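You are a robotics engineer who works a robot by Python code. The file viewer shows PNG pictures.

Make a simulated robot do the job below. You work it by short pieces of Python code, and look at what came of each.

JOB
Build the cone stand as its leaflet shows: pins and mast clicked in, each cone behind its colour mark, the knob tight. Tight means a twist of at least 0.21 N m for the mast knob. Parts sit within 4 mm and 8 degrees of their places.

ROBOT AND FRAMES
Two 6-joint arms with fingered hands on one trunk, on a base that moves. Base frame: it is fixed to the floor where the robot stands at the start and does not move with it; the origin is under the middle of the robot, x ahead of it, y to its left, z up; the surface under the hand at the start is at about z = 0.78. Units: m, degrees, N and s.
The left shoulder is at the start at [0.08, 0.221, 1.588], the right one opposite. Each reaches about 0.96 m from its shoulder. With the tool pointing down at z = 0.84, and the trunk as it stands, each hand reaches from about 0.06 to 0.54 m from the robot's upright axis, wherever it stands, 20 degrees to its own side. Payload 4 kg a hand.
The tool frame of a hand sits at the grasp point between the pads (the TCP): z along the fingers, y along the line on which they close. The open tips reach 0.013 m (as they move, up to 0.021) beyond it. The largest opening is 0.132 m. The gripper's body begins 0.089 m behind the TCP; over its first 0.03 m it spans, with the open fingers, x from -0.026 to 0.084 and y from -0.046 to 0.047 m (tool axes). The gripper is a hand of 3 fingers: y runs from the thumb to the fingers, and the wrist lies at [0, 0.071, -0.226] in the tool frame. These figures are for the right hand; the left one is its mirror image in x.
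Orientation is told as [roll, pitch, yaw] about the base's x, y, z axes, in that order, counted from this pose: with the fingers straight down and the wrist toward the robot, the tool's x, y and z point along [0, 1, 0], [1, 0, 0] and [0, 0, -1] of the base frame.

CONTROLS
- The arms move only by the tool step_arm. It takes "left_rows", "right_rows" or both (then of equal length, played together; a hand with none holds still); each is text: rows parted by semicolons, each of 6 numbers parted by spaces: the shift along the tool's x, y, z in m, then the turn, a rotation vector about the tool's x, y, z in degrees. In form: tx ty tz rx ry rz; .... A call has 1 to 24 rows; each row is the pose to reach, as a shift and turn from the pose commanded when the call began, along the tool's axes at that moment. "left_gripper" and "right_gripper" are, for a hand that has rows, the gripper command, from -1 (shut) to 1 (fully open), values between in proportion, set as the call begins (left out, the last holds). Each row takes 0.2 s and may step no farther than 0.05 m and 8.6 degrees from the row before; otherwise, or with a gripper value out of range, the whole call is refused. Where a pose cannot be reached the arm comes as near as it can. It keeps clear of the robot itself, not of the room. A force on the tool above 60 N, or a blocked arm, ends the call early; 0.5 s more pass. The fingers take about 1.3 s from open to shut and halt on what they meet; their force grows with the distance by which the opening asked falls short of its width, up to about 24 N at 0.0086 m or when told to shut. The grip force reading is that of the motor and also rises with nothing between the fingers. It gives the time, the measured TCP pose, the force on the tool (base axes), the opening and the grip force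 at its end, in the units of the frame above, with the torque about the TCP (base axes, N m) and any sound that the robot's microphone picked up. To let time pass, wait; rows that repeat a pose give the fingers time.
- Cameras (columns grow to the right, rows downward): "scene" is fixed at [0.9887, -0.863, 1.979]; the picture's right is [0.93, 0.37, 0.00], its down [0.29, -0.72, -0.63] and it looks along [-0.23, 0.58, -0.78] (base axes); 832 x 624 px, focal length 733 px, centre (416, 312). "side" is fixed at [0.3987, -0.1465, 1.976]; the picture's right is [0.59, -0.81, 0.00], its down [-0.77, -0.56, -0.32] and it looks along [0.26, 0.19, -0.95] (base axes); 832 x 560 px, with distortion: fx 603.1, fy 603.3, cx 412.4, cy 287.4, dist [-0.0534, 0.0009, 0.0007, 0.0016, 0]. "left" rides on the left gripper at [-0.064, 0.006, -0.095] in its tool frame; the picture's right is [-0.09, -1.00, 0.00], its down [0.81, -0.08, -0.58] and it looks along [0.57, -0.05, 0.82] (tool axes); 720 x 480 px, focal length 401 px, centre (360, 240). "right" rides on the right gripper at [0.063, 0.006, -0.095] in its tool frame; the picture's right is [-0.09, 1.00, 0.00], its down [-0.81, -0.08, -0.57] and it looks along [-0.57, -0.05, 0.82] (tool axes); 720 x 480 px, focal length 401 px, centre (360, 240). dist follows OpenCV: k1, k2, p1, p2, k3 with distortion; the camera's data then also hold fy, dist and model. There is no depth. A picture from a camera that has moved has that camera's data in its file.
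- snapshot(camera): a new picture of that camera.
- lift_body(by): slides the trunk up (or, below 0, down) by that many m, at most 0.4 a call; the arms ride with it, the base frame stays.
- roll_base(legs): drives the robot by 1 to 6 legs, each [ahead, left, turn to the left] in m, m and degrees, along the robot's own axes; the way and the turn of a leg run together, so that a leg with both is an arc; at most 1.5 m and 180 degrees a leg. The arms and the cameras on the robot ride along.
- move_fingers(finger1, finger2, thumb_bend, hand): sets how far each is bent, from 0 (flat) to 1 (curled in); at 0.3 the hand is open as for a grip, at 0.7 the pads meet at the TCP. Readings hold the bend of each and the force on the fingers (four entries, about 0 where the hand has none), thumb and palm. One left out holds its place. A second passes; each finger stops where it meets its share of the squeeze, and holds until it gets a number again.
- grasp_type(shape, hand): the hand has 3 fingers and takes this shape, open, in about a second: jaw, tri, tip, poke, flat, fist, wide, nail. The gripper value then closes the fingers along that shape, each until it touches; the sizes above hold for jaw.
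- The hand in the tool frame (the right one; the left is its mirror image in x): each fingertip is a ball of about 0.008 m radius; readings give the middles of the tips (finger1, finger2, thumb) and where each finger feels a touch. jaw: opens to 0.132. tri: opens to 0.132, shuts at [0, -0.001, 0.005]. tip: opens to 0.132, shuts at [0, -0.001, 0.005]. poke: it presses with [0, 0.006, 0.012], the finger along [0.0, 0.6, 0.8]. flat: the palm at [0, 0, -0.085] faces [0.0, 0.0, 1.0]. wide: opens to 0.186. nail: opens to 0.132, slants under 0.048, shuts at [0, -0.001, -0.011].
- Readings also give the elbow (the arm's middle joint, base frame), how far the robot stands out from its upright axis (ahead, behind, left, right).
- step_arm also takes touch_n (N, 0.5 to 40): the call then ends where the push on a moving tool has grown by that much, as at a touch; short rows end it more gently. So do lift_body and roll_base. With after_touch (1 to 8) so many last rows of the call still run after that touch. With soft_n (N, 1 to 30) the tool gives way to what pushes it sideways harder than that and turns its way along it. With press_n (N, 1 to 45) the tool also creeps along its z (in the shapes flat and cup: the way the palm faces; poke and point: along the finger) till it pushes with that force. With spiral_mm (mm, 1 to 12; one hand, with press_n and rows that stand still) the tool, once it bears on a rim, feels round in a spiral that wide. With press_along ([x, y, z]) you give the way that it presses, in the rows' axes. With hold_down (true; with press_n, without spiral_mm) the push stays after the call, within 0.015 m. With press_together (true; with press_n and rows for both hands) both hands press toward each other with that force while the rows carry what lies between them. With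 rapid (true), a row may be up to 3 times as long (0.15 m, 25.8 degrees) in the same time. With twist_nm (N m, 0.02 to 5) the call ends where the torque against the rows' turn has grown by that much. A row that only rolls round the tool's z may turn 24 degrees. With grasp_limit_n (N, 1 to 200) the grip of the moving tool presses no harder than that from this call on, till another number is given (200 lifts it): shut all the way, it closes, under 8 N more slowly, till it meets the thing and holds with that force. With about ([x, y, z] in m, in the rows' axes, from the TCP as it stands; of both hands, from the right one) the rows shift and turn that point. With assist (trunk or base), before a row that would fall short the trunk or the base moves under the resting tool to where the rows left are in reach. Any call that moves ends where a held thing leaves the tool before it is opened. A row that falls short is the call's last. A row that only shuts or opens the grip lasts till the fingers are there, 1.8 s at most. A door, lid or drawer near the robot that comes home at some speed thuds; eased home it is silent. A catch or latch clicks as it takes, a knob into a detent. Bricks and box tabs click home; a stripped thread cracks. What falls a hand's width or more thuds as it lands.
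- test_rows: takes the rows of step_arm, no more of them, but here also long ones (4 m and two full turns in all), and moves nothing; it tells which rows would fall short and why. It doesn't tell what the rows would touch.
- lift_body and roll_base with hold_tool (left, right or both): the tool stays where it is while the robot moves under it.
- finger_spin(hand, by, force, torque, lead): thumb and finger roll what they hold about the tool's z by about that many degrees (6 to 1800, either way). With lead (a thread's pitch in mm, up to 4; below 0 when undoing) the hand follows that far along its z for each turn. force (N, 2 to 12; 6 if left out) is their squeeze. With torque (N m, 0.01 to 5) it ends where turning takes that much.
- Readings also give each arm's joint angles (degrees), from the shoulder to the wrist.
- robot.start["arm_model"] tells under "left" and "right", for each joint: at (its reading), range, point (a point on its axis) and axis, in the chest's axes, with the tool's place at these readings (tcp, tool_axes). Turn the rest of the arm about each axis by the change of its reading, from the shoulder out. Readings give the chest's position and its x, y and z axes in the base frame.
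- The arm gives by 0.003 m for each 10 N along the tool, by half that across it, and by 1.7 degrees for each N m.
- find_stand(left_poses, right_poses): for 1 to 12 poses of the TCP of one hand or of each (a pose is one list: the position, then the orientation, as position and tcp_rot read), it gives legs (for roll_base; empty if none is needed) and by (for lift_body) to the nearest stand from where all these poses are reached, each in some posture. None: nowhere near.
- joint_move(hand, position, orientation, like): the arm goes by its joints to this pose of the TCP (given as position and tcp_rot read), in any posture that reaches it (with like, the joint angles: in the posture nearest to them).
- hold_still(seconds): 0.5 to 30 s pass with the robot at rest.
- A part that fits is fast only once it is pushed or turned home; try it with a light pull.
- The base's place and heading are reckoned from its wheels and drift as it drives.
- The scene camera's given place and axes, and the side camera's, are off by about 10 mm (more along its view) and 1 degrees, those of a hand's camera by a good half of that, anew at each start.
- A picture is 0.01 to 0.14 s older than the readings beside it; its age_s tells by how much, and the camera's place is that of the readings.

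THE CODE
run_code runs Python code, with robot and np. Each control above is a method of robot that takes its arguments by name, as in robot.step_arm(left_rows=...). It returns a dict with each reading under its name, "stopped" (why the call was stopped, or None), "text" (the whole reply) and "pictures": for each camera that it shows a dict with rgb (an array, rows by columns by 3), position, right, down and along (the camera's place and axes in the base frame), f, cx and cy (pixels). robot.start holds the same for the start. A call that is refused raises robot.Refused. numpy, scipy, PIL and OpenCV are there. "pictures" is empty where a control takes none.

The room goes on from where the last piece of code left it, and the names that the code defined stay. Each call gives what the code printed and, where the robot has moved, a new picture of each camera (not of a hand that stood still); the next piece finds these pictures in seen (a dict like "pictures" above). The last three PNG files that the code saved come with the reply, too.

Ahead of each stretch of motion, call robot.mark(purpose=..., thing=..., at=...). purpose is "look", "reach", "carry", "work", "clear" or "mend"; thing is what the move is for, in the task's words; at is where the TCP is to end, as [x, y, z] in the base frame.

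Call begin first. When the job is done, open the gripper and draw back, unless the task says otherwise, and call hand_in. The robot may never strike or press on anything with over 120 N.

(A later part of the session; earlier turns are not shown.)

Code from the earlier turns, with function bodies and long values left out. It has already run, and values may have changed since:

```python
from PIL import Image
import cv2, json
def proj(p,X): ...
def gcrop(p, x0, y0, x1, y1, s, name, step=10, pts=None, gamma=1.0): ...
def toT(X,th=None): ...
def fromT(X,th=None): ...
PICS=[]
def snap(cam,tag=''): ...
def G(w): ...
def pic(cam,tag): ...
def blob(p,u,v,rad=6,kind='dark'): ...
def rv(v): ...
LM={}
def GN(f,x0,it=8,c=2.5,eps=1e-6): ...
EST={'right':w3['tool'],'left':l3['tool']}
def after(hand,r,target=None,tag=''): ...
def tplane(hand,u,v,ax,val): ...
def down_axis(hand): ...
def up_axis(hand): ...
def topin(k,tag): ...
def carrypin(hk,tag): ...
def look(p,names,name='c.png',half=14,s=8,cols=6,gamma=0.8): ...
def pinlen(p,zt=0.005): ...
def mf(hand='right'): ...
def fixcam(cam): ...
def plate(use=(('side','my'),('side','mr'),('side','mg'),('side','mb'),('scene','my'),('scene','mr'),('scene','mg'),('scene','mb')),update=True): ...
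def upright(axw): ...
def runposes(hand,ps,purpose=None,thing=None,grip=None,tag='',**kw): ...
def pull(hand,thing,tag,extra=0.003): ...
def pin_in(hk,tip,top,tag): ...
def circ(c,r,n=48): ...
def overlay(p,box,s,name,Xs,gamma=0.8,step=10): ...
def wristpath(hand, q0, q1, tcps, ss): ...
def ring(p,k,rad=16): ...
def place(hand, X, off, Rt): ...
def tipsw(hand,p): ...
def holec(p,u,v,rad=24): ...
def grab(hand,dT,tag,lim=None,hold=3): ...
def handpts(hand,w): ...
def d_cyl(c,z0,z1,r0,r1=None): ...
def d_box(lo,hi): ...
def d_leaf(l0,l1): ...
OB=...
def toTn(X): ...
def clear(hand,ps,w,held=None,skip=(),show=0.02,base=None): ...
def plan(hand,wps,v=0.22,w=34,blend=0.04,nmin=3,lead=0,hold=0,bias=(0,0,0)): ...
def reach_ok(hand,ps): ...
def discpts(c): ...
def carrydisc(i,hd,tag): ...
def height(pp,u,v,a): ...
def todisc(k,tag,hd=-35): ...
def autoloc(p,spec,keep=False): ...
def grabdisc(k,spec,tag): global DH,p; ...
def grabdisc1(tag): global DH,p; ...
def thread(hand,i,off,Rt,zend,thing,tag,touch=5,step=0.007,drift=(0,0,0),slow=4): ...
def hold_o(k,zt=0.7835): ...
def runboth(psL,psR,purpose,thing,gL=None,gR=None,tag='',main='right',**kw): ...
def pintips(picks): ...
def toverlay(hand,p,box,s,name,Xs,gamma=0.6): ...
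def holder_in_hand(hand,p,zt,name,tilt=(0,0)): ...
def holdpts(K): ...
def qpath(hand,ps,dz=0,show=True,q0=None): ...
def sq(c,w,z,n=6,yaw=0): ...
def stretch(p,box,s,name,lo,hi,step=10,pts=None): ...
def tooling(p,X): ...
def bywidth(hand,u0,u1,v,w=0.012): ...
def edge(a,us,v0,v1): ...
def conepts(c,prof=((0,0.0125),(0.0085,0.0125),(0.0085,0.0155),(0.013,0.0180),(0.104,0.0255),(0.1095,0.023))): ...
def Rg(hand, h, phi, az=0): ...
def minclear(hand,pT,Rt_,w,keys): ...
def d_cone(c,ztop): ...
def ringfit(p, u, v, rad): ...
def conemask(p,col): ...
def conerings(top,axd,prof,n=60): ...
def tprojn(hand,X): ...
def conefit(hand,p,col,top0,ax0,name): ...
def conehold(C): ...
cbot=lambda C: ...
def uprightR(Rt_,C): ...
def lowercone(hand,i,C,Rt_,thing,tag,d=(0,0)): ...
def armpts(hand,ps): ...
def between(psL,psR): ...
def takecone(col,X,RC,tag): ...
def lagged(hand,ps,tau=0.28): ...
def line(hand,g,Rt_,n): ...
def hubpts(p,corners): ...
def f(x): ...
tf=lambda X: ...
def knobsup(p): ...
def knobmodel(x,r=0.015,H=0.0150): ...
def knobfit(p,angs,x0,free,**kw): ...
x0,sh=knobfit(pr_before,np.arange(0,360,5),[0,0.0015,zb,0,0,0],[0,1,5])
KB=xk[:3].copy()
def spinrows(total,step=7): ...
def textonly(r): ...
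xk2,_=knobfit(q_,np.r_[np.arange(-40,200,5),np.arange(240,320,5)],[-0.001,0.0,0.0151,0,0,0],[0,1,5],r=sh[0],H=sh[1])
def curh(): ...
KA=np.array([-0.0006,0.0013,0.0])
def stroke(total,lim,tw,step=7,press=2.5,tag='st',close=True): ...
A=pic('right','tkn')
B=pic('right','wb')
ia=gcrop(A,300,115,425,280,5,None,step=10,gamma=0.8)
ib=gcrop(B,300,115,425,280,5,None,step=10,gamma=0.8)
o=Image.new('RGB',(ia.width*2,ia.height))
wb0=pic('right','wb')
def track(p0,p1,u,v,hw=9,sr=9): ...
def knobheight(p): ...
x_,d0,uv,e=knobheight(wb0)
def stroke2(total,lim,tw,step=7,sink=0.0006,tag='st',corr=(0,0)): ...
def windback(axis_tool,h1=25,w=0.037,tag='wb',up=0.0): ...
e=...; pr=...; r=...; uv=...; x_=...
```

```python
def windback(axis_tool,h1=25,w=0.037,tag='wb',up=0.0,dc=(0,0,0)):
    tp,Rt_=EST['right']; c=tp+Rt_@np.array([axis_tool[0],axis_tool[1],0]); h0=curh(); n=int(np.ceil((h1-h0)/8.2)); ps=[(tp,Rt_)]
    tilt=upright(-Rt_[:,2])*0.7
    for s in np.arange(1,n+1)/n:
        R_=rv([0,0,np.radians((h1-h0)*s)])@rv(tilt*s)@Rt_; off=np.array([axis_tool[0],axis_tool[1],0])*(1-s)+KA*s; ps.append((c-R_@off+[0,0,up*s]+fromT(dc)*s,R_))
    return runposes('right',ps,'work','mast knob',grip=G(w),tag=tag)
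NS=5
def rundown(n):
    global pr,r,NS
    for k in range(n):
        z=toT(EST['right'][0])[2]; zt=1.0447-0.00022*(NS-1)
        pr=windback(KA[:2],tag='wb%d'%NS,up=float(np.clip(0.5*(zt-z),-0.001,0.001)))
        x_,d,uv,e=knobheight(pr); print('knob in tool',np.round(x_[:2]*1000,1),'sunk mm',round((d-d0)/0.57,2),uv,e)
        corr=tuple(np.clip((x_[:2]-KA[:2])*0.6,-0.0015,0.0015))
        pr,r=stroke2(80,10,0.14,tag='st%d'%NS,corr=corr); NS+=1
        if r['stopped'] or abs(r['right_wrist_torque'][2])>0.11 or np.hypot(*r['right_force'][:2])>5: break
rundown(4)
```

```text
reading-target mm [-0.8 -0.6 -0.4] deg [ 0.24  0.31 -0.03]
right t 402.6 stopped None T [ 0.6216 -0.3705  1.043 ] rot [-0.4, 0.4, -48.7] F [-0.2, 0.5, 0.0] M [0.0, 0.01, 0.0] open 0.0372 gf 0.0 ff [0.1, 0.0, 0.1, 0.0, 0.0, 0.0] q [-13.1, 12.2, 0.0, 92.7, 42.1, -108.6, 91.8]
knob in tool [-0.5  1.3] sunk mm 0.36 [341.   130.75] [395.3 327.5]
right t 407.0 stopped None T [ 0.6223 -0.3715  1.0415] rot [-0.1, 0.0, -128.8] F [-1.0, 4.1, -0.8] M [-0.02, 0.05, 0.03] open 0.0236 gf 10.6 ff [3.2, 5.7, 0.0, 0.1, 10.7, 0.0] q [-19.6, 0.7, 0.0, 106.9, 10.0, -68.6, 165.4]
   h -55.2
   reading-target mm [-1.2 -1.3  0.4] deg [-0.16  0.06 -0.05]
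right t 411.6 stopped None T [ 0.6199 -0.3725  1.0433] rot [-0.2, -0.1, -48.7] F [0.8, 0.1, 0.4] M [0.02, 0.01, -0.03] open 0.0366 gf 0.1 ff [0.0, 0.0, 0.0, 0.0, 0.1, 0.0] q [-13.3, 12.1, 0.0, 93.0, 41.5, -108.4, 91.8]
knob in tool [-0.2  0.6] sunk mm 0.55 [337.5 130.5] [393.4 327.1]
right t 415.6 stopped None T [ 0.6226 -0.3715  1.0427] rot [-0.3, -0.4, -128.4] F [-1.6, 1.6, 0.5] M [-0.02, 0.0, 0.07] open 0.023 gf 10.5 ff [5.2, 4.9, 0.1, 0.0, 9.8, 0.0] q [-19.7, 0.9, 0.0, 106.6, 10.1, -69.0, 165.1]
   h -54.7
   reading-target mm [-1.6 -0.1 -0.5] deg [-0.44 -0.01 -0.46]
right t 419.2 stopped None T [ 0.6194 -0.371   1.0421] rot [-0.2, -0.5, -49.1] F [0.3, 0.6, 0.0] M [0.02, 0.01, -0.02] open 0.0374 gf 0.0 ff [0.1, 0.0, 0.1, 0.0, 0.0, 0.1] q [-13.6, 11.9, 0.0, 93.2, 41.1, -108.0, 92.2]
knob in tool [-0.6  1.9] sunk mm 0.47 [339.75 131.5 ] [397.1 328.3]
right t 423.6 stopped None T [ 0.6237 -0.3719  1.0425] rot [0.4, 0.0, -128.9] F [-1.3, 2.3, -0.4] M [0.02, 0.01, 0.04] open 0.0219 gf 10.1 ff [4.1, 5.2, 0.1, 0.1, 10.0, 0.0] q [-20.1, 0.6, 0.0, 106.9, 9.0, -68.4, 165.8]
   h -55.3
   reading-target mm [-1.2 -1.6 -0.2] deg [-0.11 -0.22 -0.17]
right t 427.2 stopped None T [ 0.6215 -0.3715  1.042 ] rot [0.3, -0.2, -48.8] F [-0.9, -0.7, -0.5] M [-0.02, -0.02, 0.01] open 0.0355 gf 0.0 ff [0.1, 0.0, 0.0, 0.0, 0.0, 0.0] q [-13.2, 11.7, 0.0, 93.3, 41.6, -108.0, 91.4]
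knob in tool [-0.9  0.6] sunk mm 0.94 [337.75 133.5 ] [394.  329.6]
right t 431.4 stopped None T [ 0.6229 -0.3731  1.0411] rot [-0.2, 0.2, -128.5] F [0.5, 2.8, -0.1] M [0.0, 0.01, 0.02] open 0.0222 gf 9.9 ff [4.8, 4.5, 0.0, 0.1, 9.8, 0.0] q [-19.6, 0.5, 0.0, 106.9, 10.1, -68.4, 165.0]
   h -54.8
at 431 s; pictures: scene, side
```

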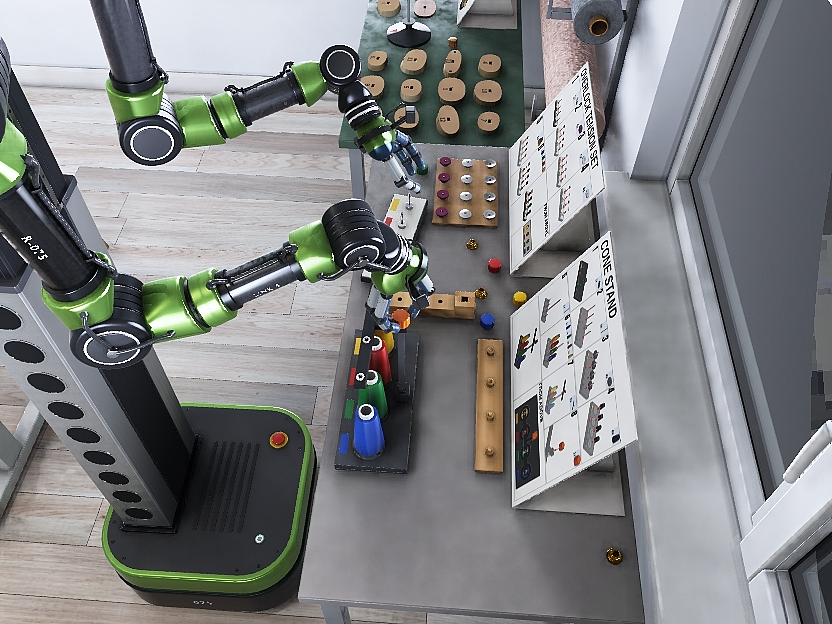

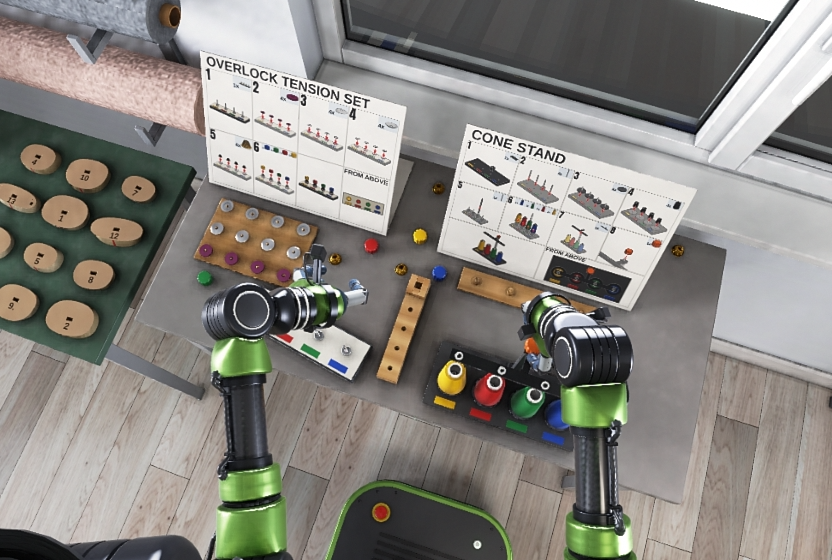

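```python
plate(update=False)
A=wb0; B=pic('right','wb8')
ia=gcrop(A,300,115,425,280,5,None,step=10,gamma=0.8); ib=gcrop(B,300,115,425,280,5,None,step=10,gamma=0.8)
o=Image.new('RGB',(ia.width*2,ia.height)); o.paste(ia,(0,0)); o.paste(ib,(ia.width,0)); o.save('a.png')
q=snap('left','lk'); Image.fromarray(q['rgb']).save('b.png')
Image.fromarray(pr['rgb']).save('c.png')
```

```text
plate shift mm [-0.1975  0.1237] deg 0.029824722727485636 res [ 0.1  0.1  0.1  0.  -0.1 -0.  -0.  -0.   1.   0.3  1.4  0.2 -0.  -0.1  0.  -0.2]
at 431 s; pictures: a.png, b.png, c.png
```

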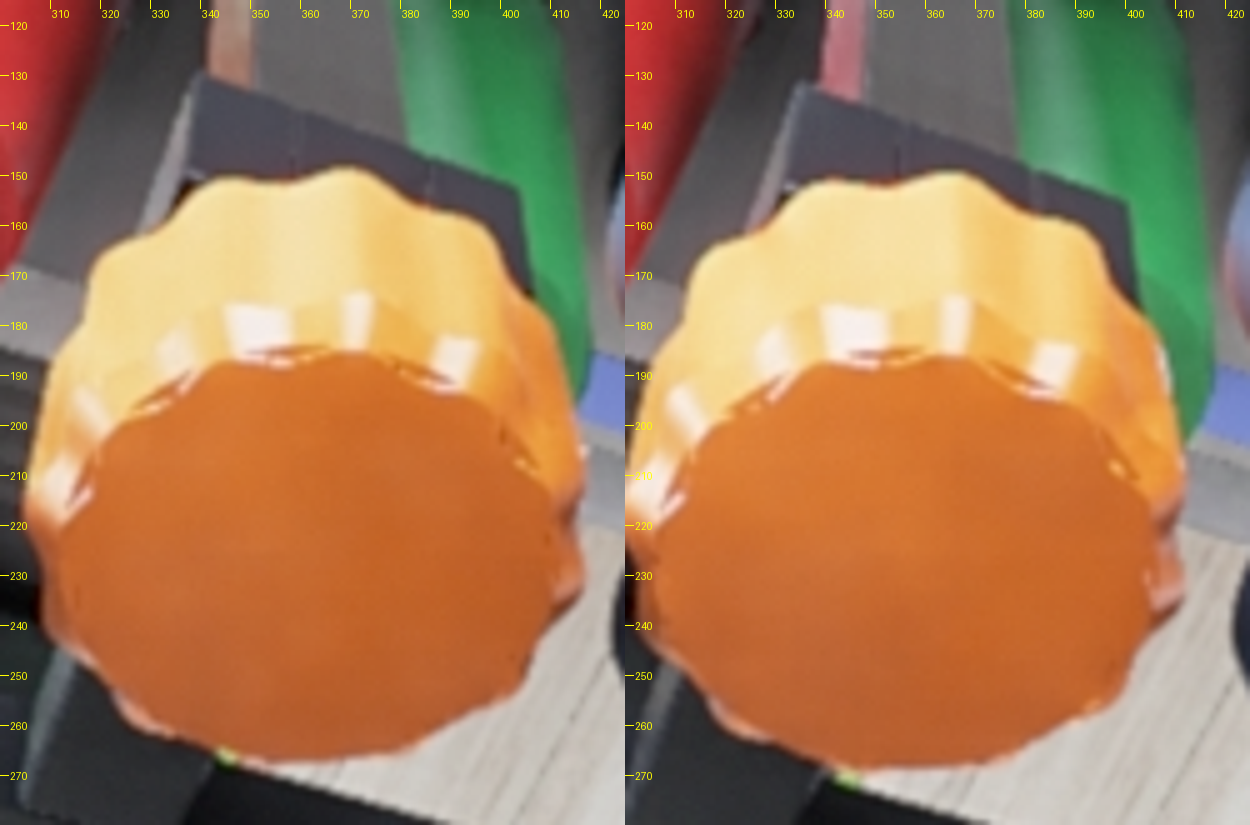

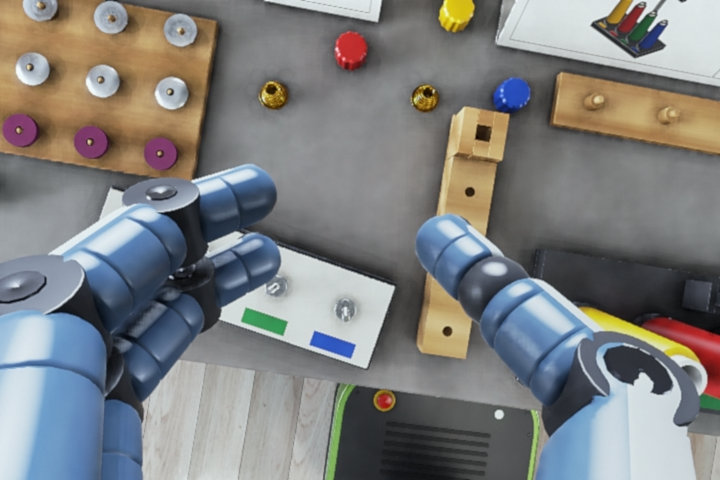

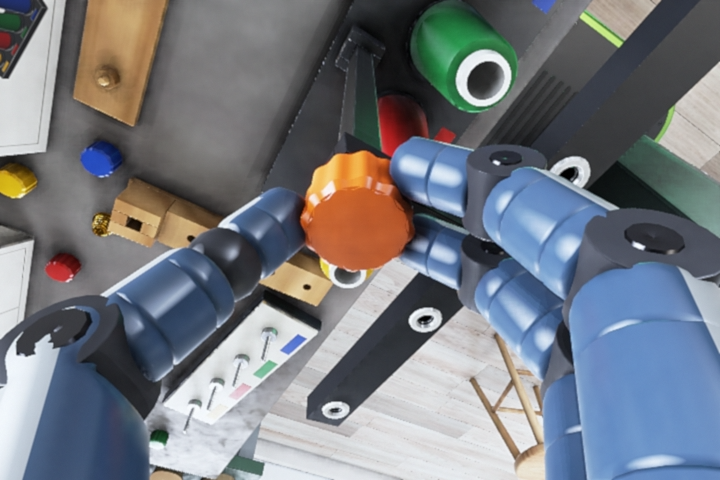

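```python
rundown(5)
```

```text
reading-target mm [-0.3  0.  -0.8] deg [-0.18  0.11 -0.35]
right t 434.9 stopped None T [ 0.6212 -0.3706  1.0415] rot [-0.2, 0.0, -49.0] F [0.8, -0.7, 0.8] M [-0.01, -0.01, 0.0] open 0.0368 gf 0.0 ff [0.0, 0.1, 0.0, 0.0, 0.0, 0.0] q [-13.3, 12.1, 0.0, 92.7, 41.6, -108.0, 91.9]
knob in tool [-1.6  1.2] sunk mm 0.74 [339.   135.25] [396. 330.]
right t 439.1 stopped None T [ 0.622  -0.3718  1.0415] rot [-0.1, 0.1, -128.6] F [1.5, 0.8, 0.5] M [-0.01, 0.02, 0.04] open 0.0223 gf 9.9 ff [4.9, 4.4, 0.0, 0.0, 10.5, 0.0] q [-19.6, 0.6, 0.0, 106.7, 10.1, -68.3, 165.1]
   h -54.9
   reading-target mm [-0.4  0.   0.1] deg [-0.3   0.02 -0.33]
right t 442.8 stopped None T [ 0.6196 -0.3712  1.0417] rot [-0.2, -0.2, -49.0] F [-0.1, -0.6, -0.1] M [-0.03, 0.01, 0.0] open 0.0365 gf 0.0 ff [0.1, 0.0, 0.0, 0.1, 0.1, 0.0] q [-13.4, 11.8, 0.0, 93.1, 41.4, -108.1, 92.0]
knob in tool [0.1 1.6] sunk mm 0.96 [339.75 130.  ] [396.4 328. ]
right t 447.2 stopped None T [ 0.6228 -0.3714  1.0418] rot [0.0, 0.1, -128.7] F [-1.5, 2.8, -0.1] M [0.03, -0.02, 0.02] open 0.0226 gf 10.0 ff [4.8, 5.2, 0.1, 0.0, 10.5, 0.1] q [-19.8, 0.5, 0.0, 106.8, 9.7, -68.3, 165.5]
   h -55.1
   reading-target mm [-0.3 -0.7 -0.3] deg [-0.55  0.11 -0.59]
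right t 450.9 stopped None T [ 0.6206 -0.37    1.0419] rot [-0.3, -0.4, -49.3] F [0.1, -0.6, 0.0] M [-0.03, 0.0, 0.01] open 0.0372 gf 0.1 ff [0.1, 0.0, 0.0, 0.0, 0.0, 0.0] q [-13.4, 12.0, 0.0, 92.8, 41.3, -107.9, 92.1]
knob in tool [-1.   1.3] sunk mm 0.92 [339.   133.75] [394.7 330.1]
right t 454.9 stopped None T [ 0.6219 -0.3711  1.0406] rot [-0.1, -0.3, -128.9] F [1.7, 3.1, -0.2] M [0.02, -0.04, 0.04] open 0.0228 gf 10.1 ff [4.8, 3.4, 0.1, 0.0, 10.5, 0.1] q [-19.9, 0.7, 0.0, 106.7, 9.6, -68.7, 165.8]
   h -55.3
   reading-target mm [ 0.5 -0.9  0.7] deg [-0.25 -0.17  0.15]
right t 458.6 stopped None T [ 0.6211 -0.3711  1.0416] rot [0.0, -0.3, -48.6] F [0.9, 0.1, 0.9] M [0.01, -0.01, 0.03] open 0.0372 gf 0.1 ff [0.0, 0.0, 0.0, 0.0, 0.0, 0.0] q [-13.5, 11.8, 0.0, 93.2, 41.2, -108.2, 91.6]
knob in tool [0.3 1.6] sunk mm 1.44 [340.5  130.25] [392.3 329.6]
right t 462.8 stopped None T [ 0.6221 -0.3716  1.0419] rot [0.3, -0.2, -128.5] F [0.0, 1.8, 1.9] M [0.0, 0.0, 0.03] open 0.0217 gf 9.9 ff [4.8, 4.3, 0.1, 0.1, 10.0, 0.1] q [-19.9, 0.8, 0.0, 106.6, 9.4, -68.6, 165.3]
   h -54.9
   reading-target mm [ 0.1 -1.3 -0.8] deg [-0.11 -0.34 -0.43]
right t 466.4 stopped None T [ 0.6206 -0.3712  1.0403] rot [0.4, -0.3, -49.1] F [-0.3, 0.3, 0.6] M [0.0, -0.02, 0.01] open 0.0362 gf 0.1 ff [0.1, 0.1, 0.0, 0.0, 0.1, 0.0] q [-13.3, 11.6, 0.0, 93.3, 41.3, -107.6, 91.6]
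knob in tool [-0.9  1.2] sunk mm 1.3 [340.25 134.  ] [392. 334.]
right t 470.4 stopped None T [ 0.6226 -0.3727  1.0409] rot [0.1, 0.5, -128.9] F [0.6, 2.2, 0.7] M [-0.04, -0.01, 0.02] open 0.0234 gf 10.5 ff [5.7, 4.1, 0.0, 0.0, 9.2, 0.0] q [-19.8, 0.3, 0.0, 106.9, 9.7, -67.6, 165.5]
   h -55.2
at 470 s; pictures: scene, side
```

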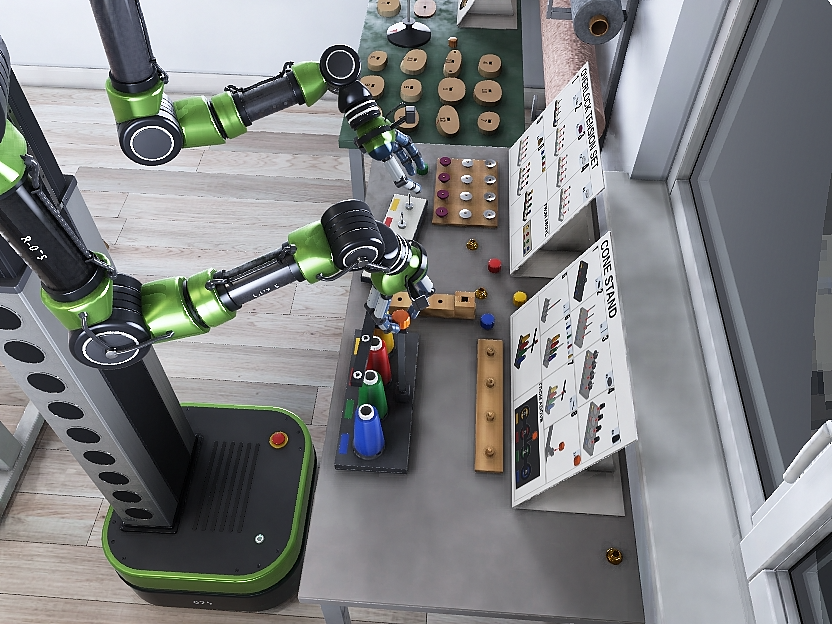

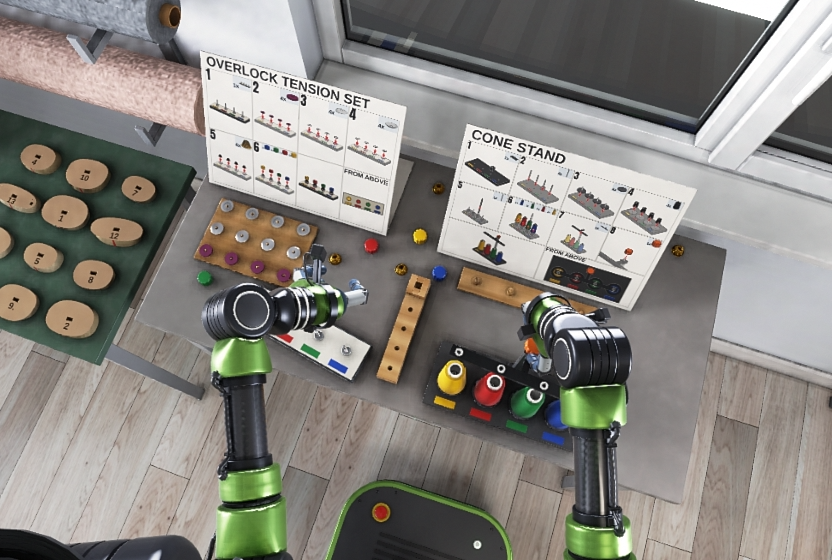

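```python
from PIL import Image
pr_=robot.snapshot(camera='right')['pictures']['right']
Image.fromarray(pr_['rgb']).resize((1440,960),Image.LANCZOS).save('r_now.png')
ps_=robot.snapshot(camera='side')['pictures']['side']
Image.fromarray(ps_['rgb']).crop((330,220,630,460)).resize((1200,960),Image.LANCZOS).save('side_now.png')
pc_=robot.snapshot(camera='scene')['pictures']['scene']
Image.fromarray(pc_['rgb']).save('scene_now.png')
```

```text
at 470 s; pictures: r_now.png, side_now.png, scene_now.png
```

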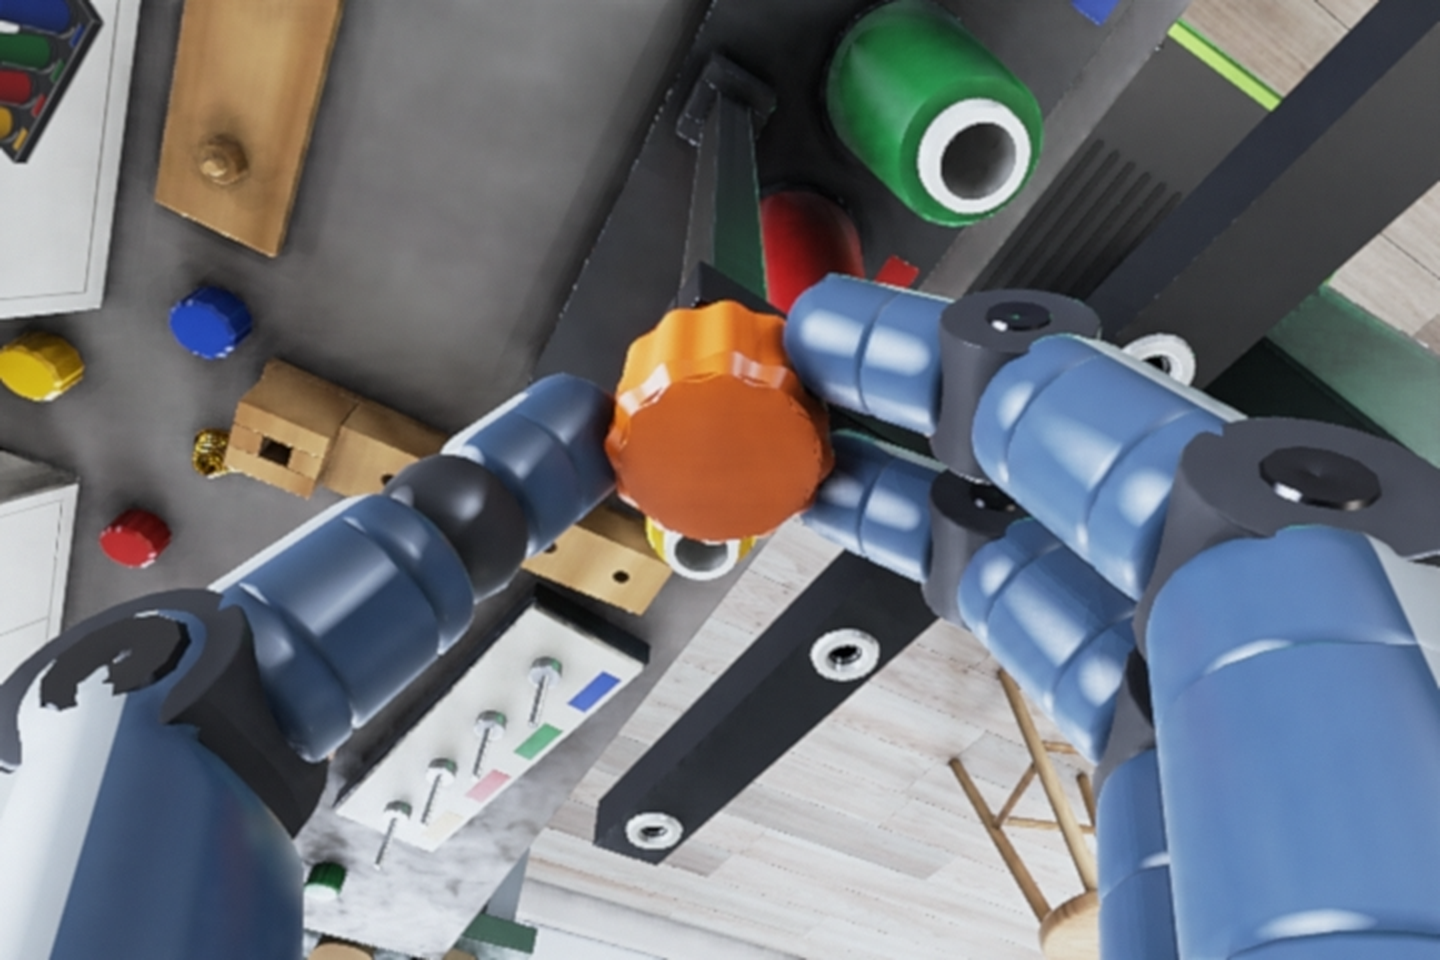

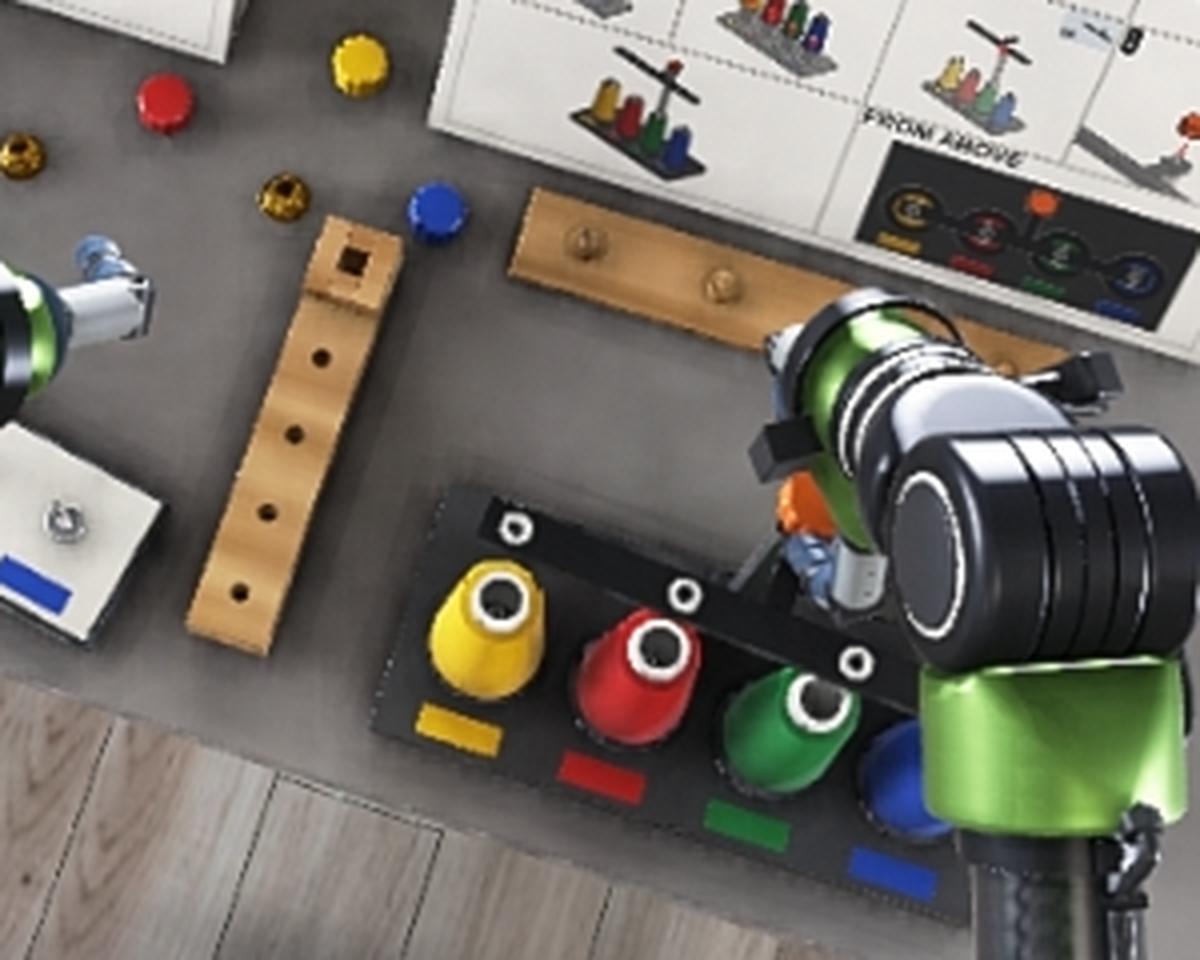

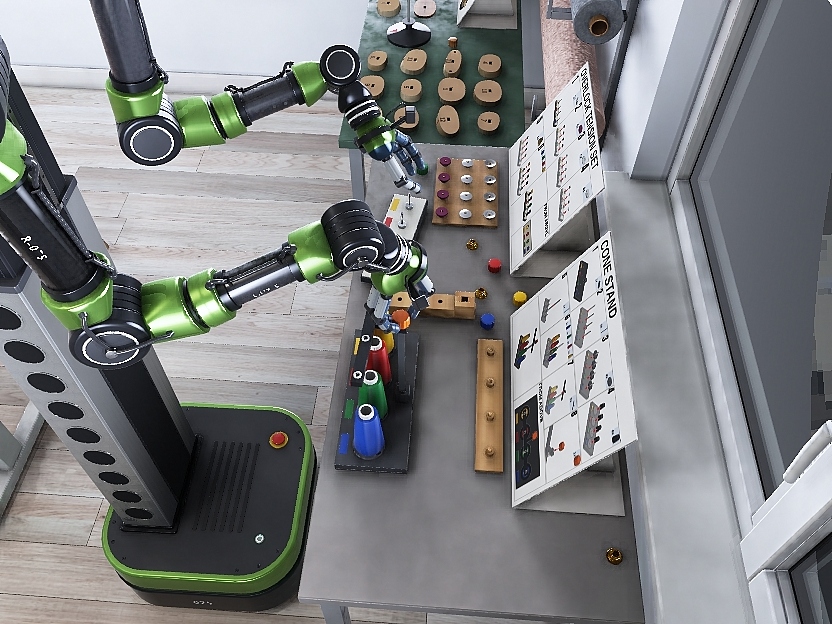

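```python
sd=fixcam('side'); sc=fixcam('scene')
gcrop(sc,320,290,440,480,6,'sc_crop.png',gamma=0.7)
gcrop(sd,430,320,590,440,7,'sd_crop.png',gamma=0.7)
for k in OB:
    if 'guide' in k or 'hub' in k or 'mast' in k or 'stem' in k or 'bar' in k: print(k,OB[k])
print([k for k in LM]); 
for k in LM:
    if k[0] in 'gh' : print(k,np.round(toT(LM[k]),4))
print([ (p['cam'],p['tag']) for p in PICS[-70:]])
```

```text
mast <function d_box.<locals>.f at 0x7fab8a4534c0>
guide <function d_box.<locals>.f at 0x7fab8818a520>
hub <function d_box.<locals>.f at 0x7fab8818a5c0>
['blue', 'bluek', 'd1', 'd2', 'd3', 'd4', 'e1', 'e2', 'e3', 'e4', 'green', 'greenk', 'h1', 'h2', 'h3', 'h4', 'hub', 'k1', 'k2', 'k3', 'k4', 'knob', 'lf2_br', 'lf_bl', 'lf_br', 'lf_tl', 'lf_tr', 'mast', 'mb', 'mb_fr', 'mg', 'mr', 'my', 'p1', 'p1b', 'p2', 'p2b', 'p3', 'p3b', 'p4', 'p4b', 'red', 'redk', 'rk_l', 'rk_r', 'sock', 'tb', 'tg', 'tr', 'ty', 'yelk', 'yellow', 'q1', 'q2', 'q3', 'q4', 'c1', 'c2', 'c3', 'c4', 'stud', 'hubtop', 'g1', 'g4', 'hA', 'hB', 'g2', 'g3', 'hAb', 'hBb']
green [ 0.9126 -0.0889  0.8923]
greenk [0.6138 0.2905 0.7993]
h1 [ 0.5694 -0.2641  0.8026]
h2 [ 0.5695 -0.3361  0.8026]
h3 [ 0.5696 -0.4081  0.8026]
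h4 [ 0.5697 -0.48    0.8026]
hub [ 0.7309 -0.3621  0.7946]
hubtop [ 0.6217 -0.3731  1.0265]
g1 [ 0.5726 -0.2655  1.025 ]
g4 [ 0.5686 -0.4787  1.025 ]
hA [ 0.6322 -0.3611  1.0265]
hB [ 0.6323 -0.3834  1.0265]
g2 [ 0.5713 -0.3365  1.025 ]
g3 [ 0.57   -0.4076  1.025 ]
hAb [ 0.6322 -0.3611  1.0145]
hBb [ 0.6323 -0.3834  1.0145]
[('left', 'im'), ('left', 'pm1'), ('left', 'tm'), ('left', 'tm2'), ('right', 'wait'), ('left', 'pg'), ('right', 'pg'), ('left', 'gg'), ('right', 'gg'), ('left', 'hg'), ('left', 'og'), ('left', 'tg'), ('left', 'or'), ('right', 'or'), ('right', 'tr'), ('right', 'pb'), ('right', 'gb'), ('right', 'gbc'), ('right', 'ob'), ('right', 'tb'), ('right', 'py'), ('right', 'gy'), ('right', 'gyc'), ('right', 'oy'), ('right', 'ty'), ('right', 'ty2'), ('left', 'ph'), ('right', 'ph'), ('left', 'gh'), ('right', 'gh'), ('left', 'hh'), ('right', 'hh'), ('left', 'ogd'), ('left', 'og2'), ('left', 'tgd'), ('left', 'okn'), ('right', 'okn'), ('left', 'lb'), ('right', 'lb'), ('right', 'okn2'), ('right', 'tkn'), ('right', 'sp0'), ('right', 'sp1'), ('right', 'wb'), ('right', 'st1'), ('right', 'wb0'), ('right', 'st2'), ('right', 'wb1'), ('right', 'st3'), ('right', 'wb2'), ('right', 'st4'), ('right', 'wb5'), ('right', 'st5'), ('right', 'wb6'), ('right', 'st6'), ('right', 'wb7'), ('right', 'st7'), ('right', 'wb8'), ('right', 'st8'), ('left', 'lk'), ('right', 'wb9'), ('right', 'st9'), ('right', 'wb10'), ('right', 'st10'), ('right', 'wb11'), ('right', 'st11'), ('right', 'wb12'), ('right', 'st12'), ('right', 'wb13'), ('right', 'st13')]
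at 470 s; pictures: sc_crop.png, sd_crop.png
```

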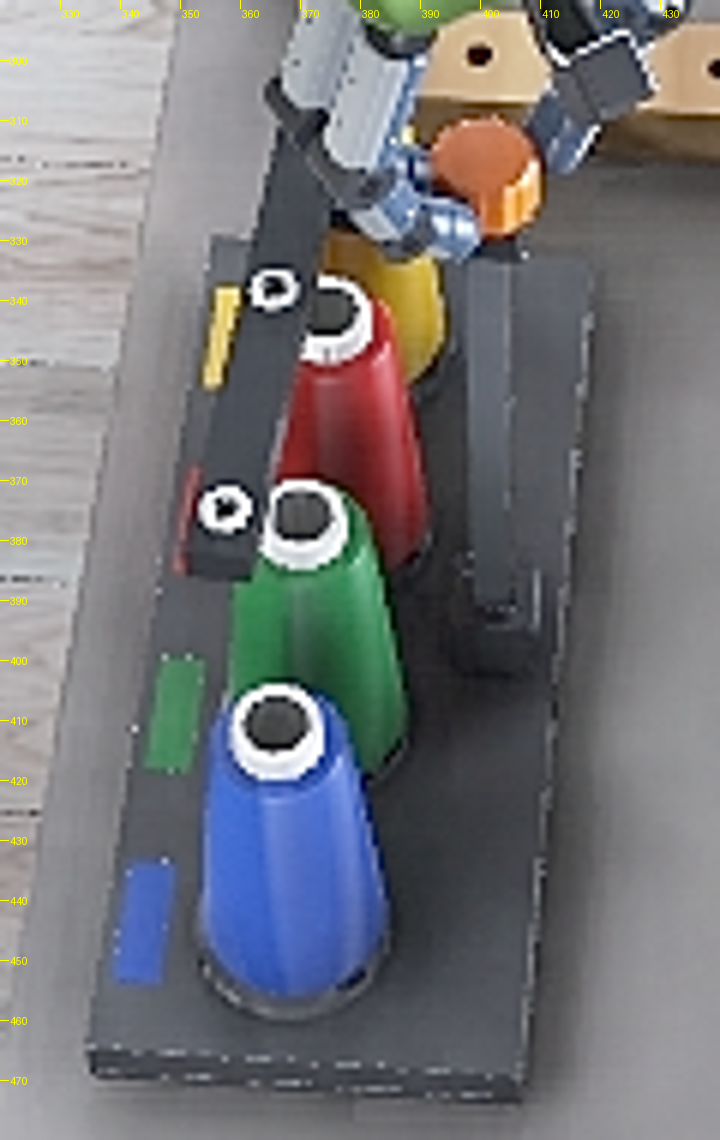

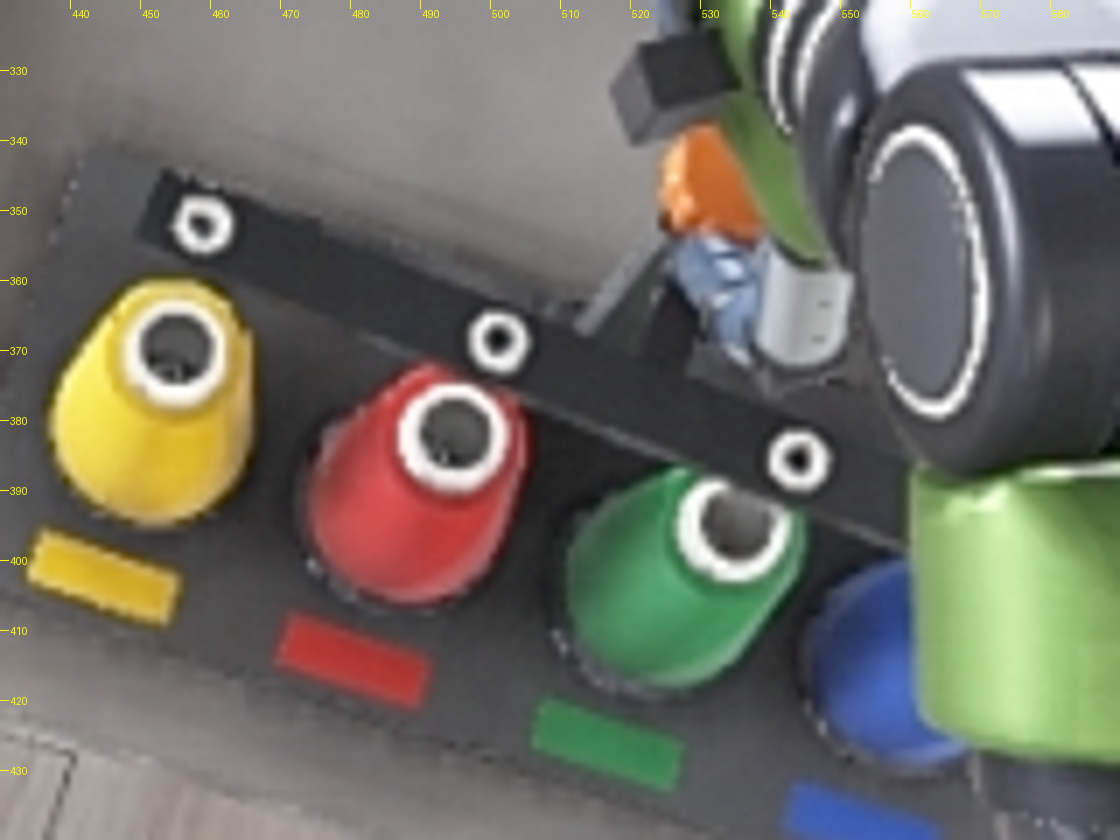

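```python
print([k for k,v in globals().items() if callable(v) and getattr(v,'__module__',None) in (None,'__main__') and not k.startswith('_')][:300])
def onplane(c,uv,z):
    s=GN(lambda x:(proj(c,np.array([x[0],x[1],z]))-np.array(uv)),np.array([0.65,-0.2]))
    return toT(np.array([s.x[0],s.x[1],z]))
def guide_now(sd=None,sc=None,show=True):
    sd=sd or fixcam('side'); sc=sc or fixcam('scene'); out={}
    for nm,c,pts in (('side',sd,{'g1':(459,352),'g2':(501,368.7),'g3':(544,385.7)}),('scene',sc,{'g3':(365.5,338),'g4':(357.5,374.7)})):
        for k,uv in pts.items():
            u=blob(c,*blob(c,*uv,6,'ring'),6,'ring'); X=onplane(c,u,1.025); out[nm,k]=X
            if show: print(nm,k,np.round(u,1),np.round(X,4))
    return out
g=guide_now(sd,sc)
d=g['side','g1']-g['side','g3']; print('side angle',np.degrees(np.arctan2(-d[0],d[1])),np.linalg.norm(d))
d=g['scene','g3']-g['scene','g4']; print('scene angle',np.degrees(np.arctan2(-d[0],d[1])),np.linalg.norm(d))
for nm,c,pts in (('side',sd,[(455,370.3),(494.7,382.5),(534.5,395)]),('scene',sc,[(374.3,342.7),(370.2,376.8),(365.8,411.5)])):
    print(nm,[np.round(onplane(c,uv,0.9165),4) for uv in pts])
```

```text
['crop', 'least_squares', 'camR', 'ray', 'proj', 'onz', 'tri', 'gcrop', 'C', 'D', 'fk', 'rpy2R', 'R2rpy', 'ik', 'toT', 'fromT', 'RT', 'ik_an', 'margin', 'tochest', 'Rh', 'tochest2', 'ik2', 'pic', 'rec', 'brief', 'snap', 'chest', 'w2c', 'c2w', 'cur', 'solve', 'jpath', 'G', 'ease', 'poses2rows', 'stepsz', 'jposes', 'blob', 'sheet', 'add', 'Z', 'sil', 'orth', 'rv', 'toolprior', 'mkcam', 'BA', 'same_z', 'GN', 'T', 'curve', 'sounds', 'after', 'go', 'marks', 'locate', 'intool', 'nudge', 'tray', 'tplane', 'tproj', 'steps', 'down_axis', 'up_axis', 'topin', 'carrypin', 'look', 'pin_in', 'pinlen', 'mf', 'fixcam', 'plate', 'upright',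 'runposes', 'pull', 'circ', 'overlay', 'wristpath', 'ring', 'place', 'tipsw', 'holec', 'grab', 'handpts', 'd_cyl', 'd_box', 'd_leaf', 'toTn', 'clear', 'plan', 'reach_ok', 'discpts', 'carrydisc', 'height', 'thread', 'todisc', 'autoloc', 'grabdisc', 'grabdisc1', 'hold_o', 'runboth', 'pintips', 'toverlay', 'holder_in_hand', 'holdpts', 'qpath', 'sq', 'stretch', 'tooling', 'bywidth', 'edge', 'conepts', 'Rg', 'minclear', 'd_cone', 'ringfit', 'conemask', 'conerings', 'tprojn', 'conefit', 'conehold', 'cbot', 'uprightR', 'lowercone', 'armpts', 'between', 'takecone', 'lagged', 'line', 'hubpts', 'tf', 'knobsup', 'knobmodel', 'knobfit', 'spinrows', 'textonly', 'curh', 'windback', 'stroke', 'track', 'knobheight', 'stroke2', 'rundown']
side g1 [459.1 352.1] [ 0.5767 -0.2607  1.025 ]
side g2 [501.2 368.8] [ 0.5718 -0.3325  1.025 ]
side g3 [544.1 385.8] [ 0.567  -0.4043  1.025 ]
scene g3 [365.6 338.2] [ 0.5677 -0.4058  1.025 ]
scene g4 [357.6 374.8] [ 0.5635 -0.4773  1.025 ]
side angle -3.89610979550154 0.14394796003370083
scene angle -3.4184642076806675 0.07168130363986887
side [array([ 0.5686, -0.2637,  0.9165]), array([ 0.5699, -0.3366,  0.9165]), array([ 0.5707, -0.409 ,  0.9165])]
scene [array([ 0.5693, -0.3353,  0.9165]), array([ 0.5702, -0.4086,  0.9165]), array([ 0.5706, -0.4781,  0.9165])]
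at 470 s; pictures: none, as the robot has not moved
```

```python
ims=[pic('left',t)['rgb'] for t in ('gh','tgd','lk')]+[robot.snapshot(camera='left')['pictures']['left']['rgb']]
Image.fromarray(np.vstack([np.hstack(ims[:2]),np.hstack(ims[2:])])).save('lefts.png')
for t in ('gh','tgd','lk'):
    tp,Rt_=pic('left',t)['tool']; print(t,np.round(toT(tp),4),np.round([toT(Rt_[:,i]) for i in range(3)],3))
```

```text
gh [ 0.7311 -0.3625  0.7957] [[-1.     0.006 -0.004]
 [ 0.006  1.    -0.003]
 [ 0.004 -0.003 -1.   ]]
tgd [ 0.6229 -0.3718  1.0277] [[-0.999  0.045  0.007]
 [ 0.045  0.999  0.021]
 [-0.006  0.022 -1.   ]]
Traceback (most recent call last):
  File "code180", line 4, in <module>
    tp,Rt_=pic('left',t)['tool']; print(t,np.round(toT(tp),4),np.round([toT(Rt_[:,i]) for i in range(3)],3))
           ~~~~~~~~~~~~~^^^^^^^^
KeyError: 'tool'
at 470 s; pictures: lefts.png
```

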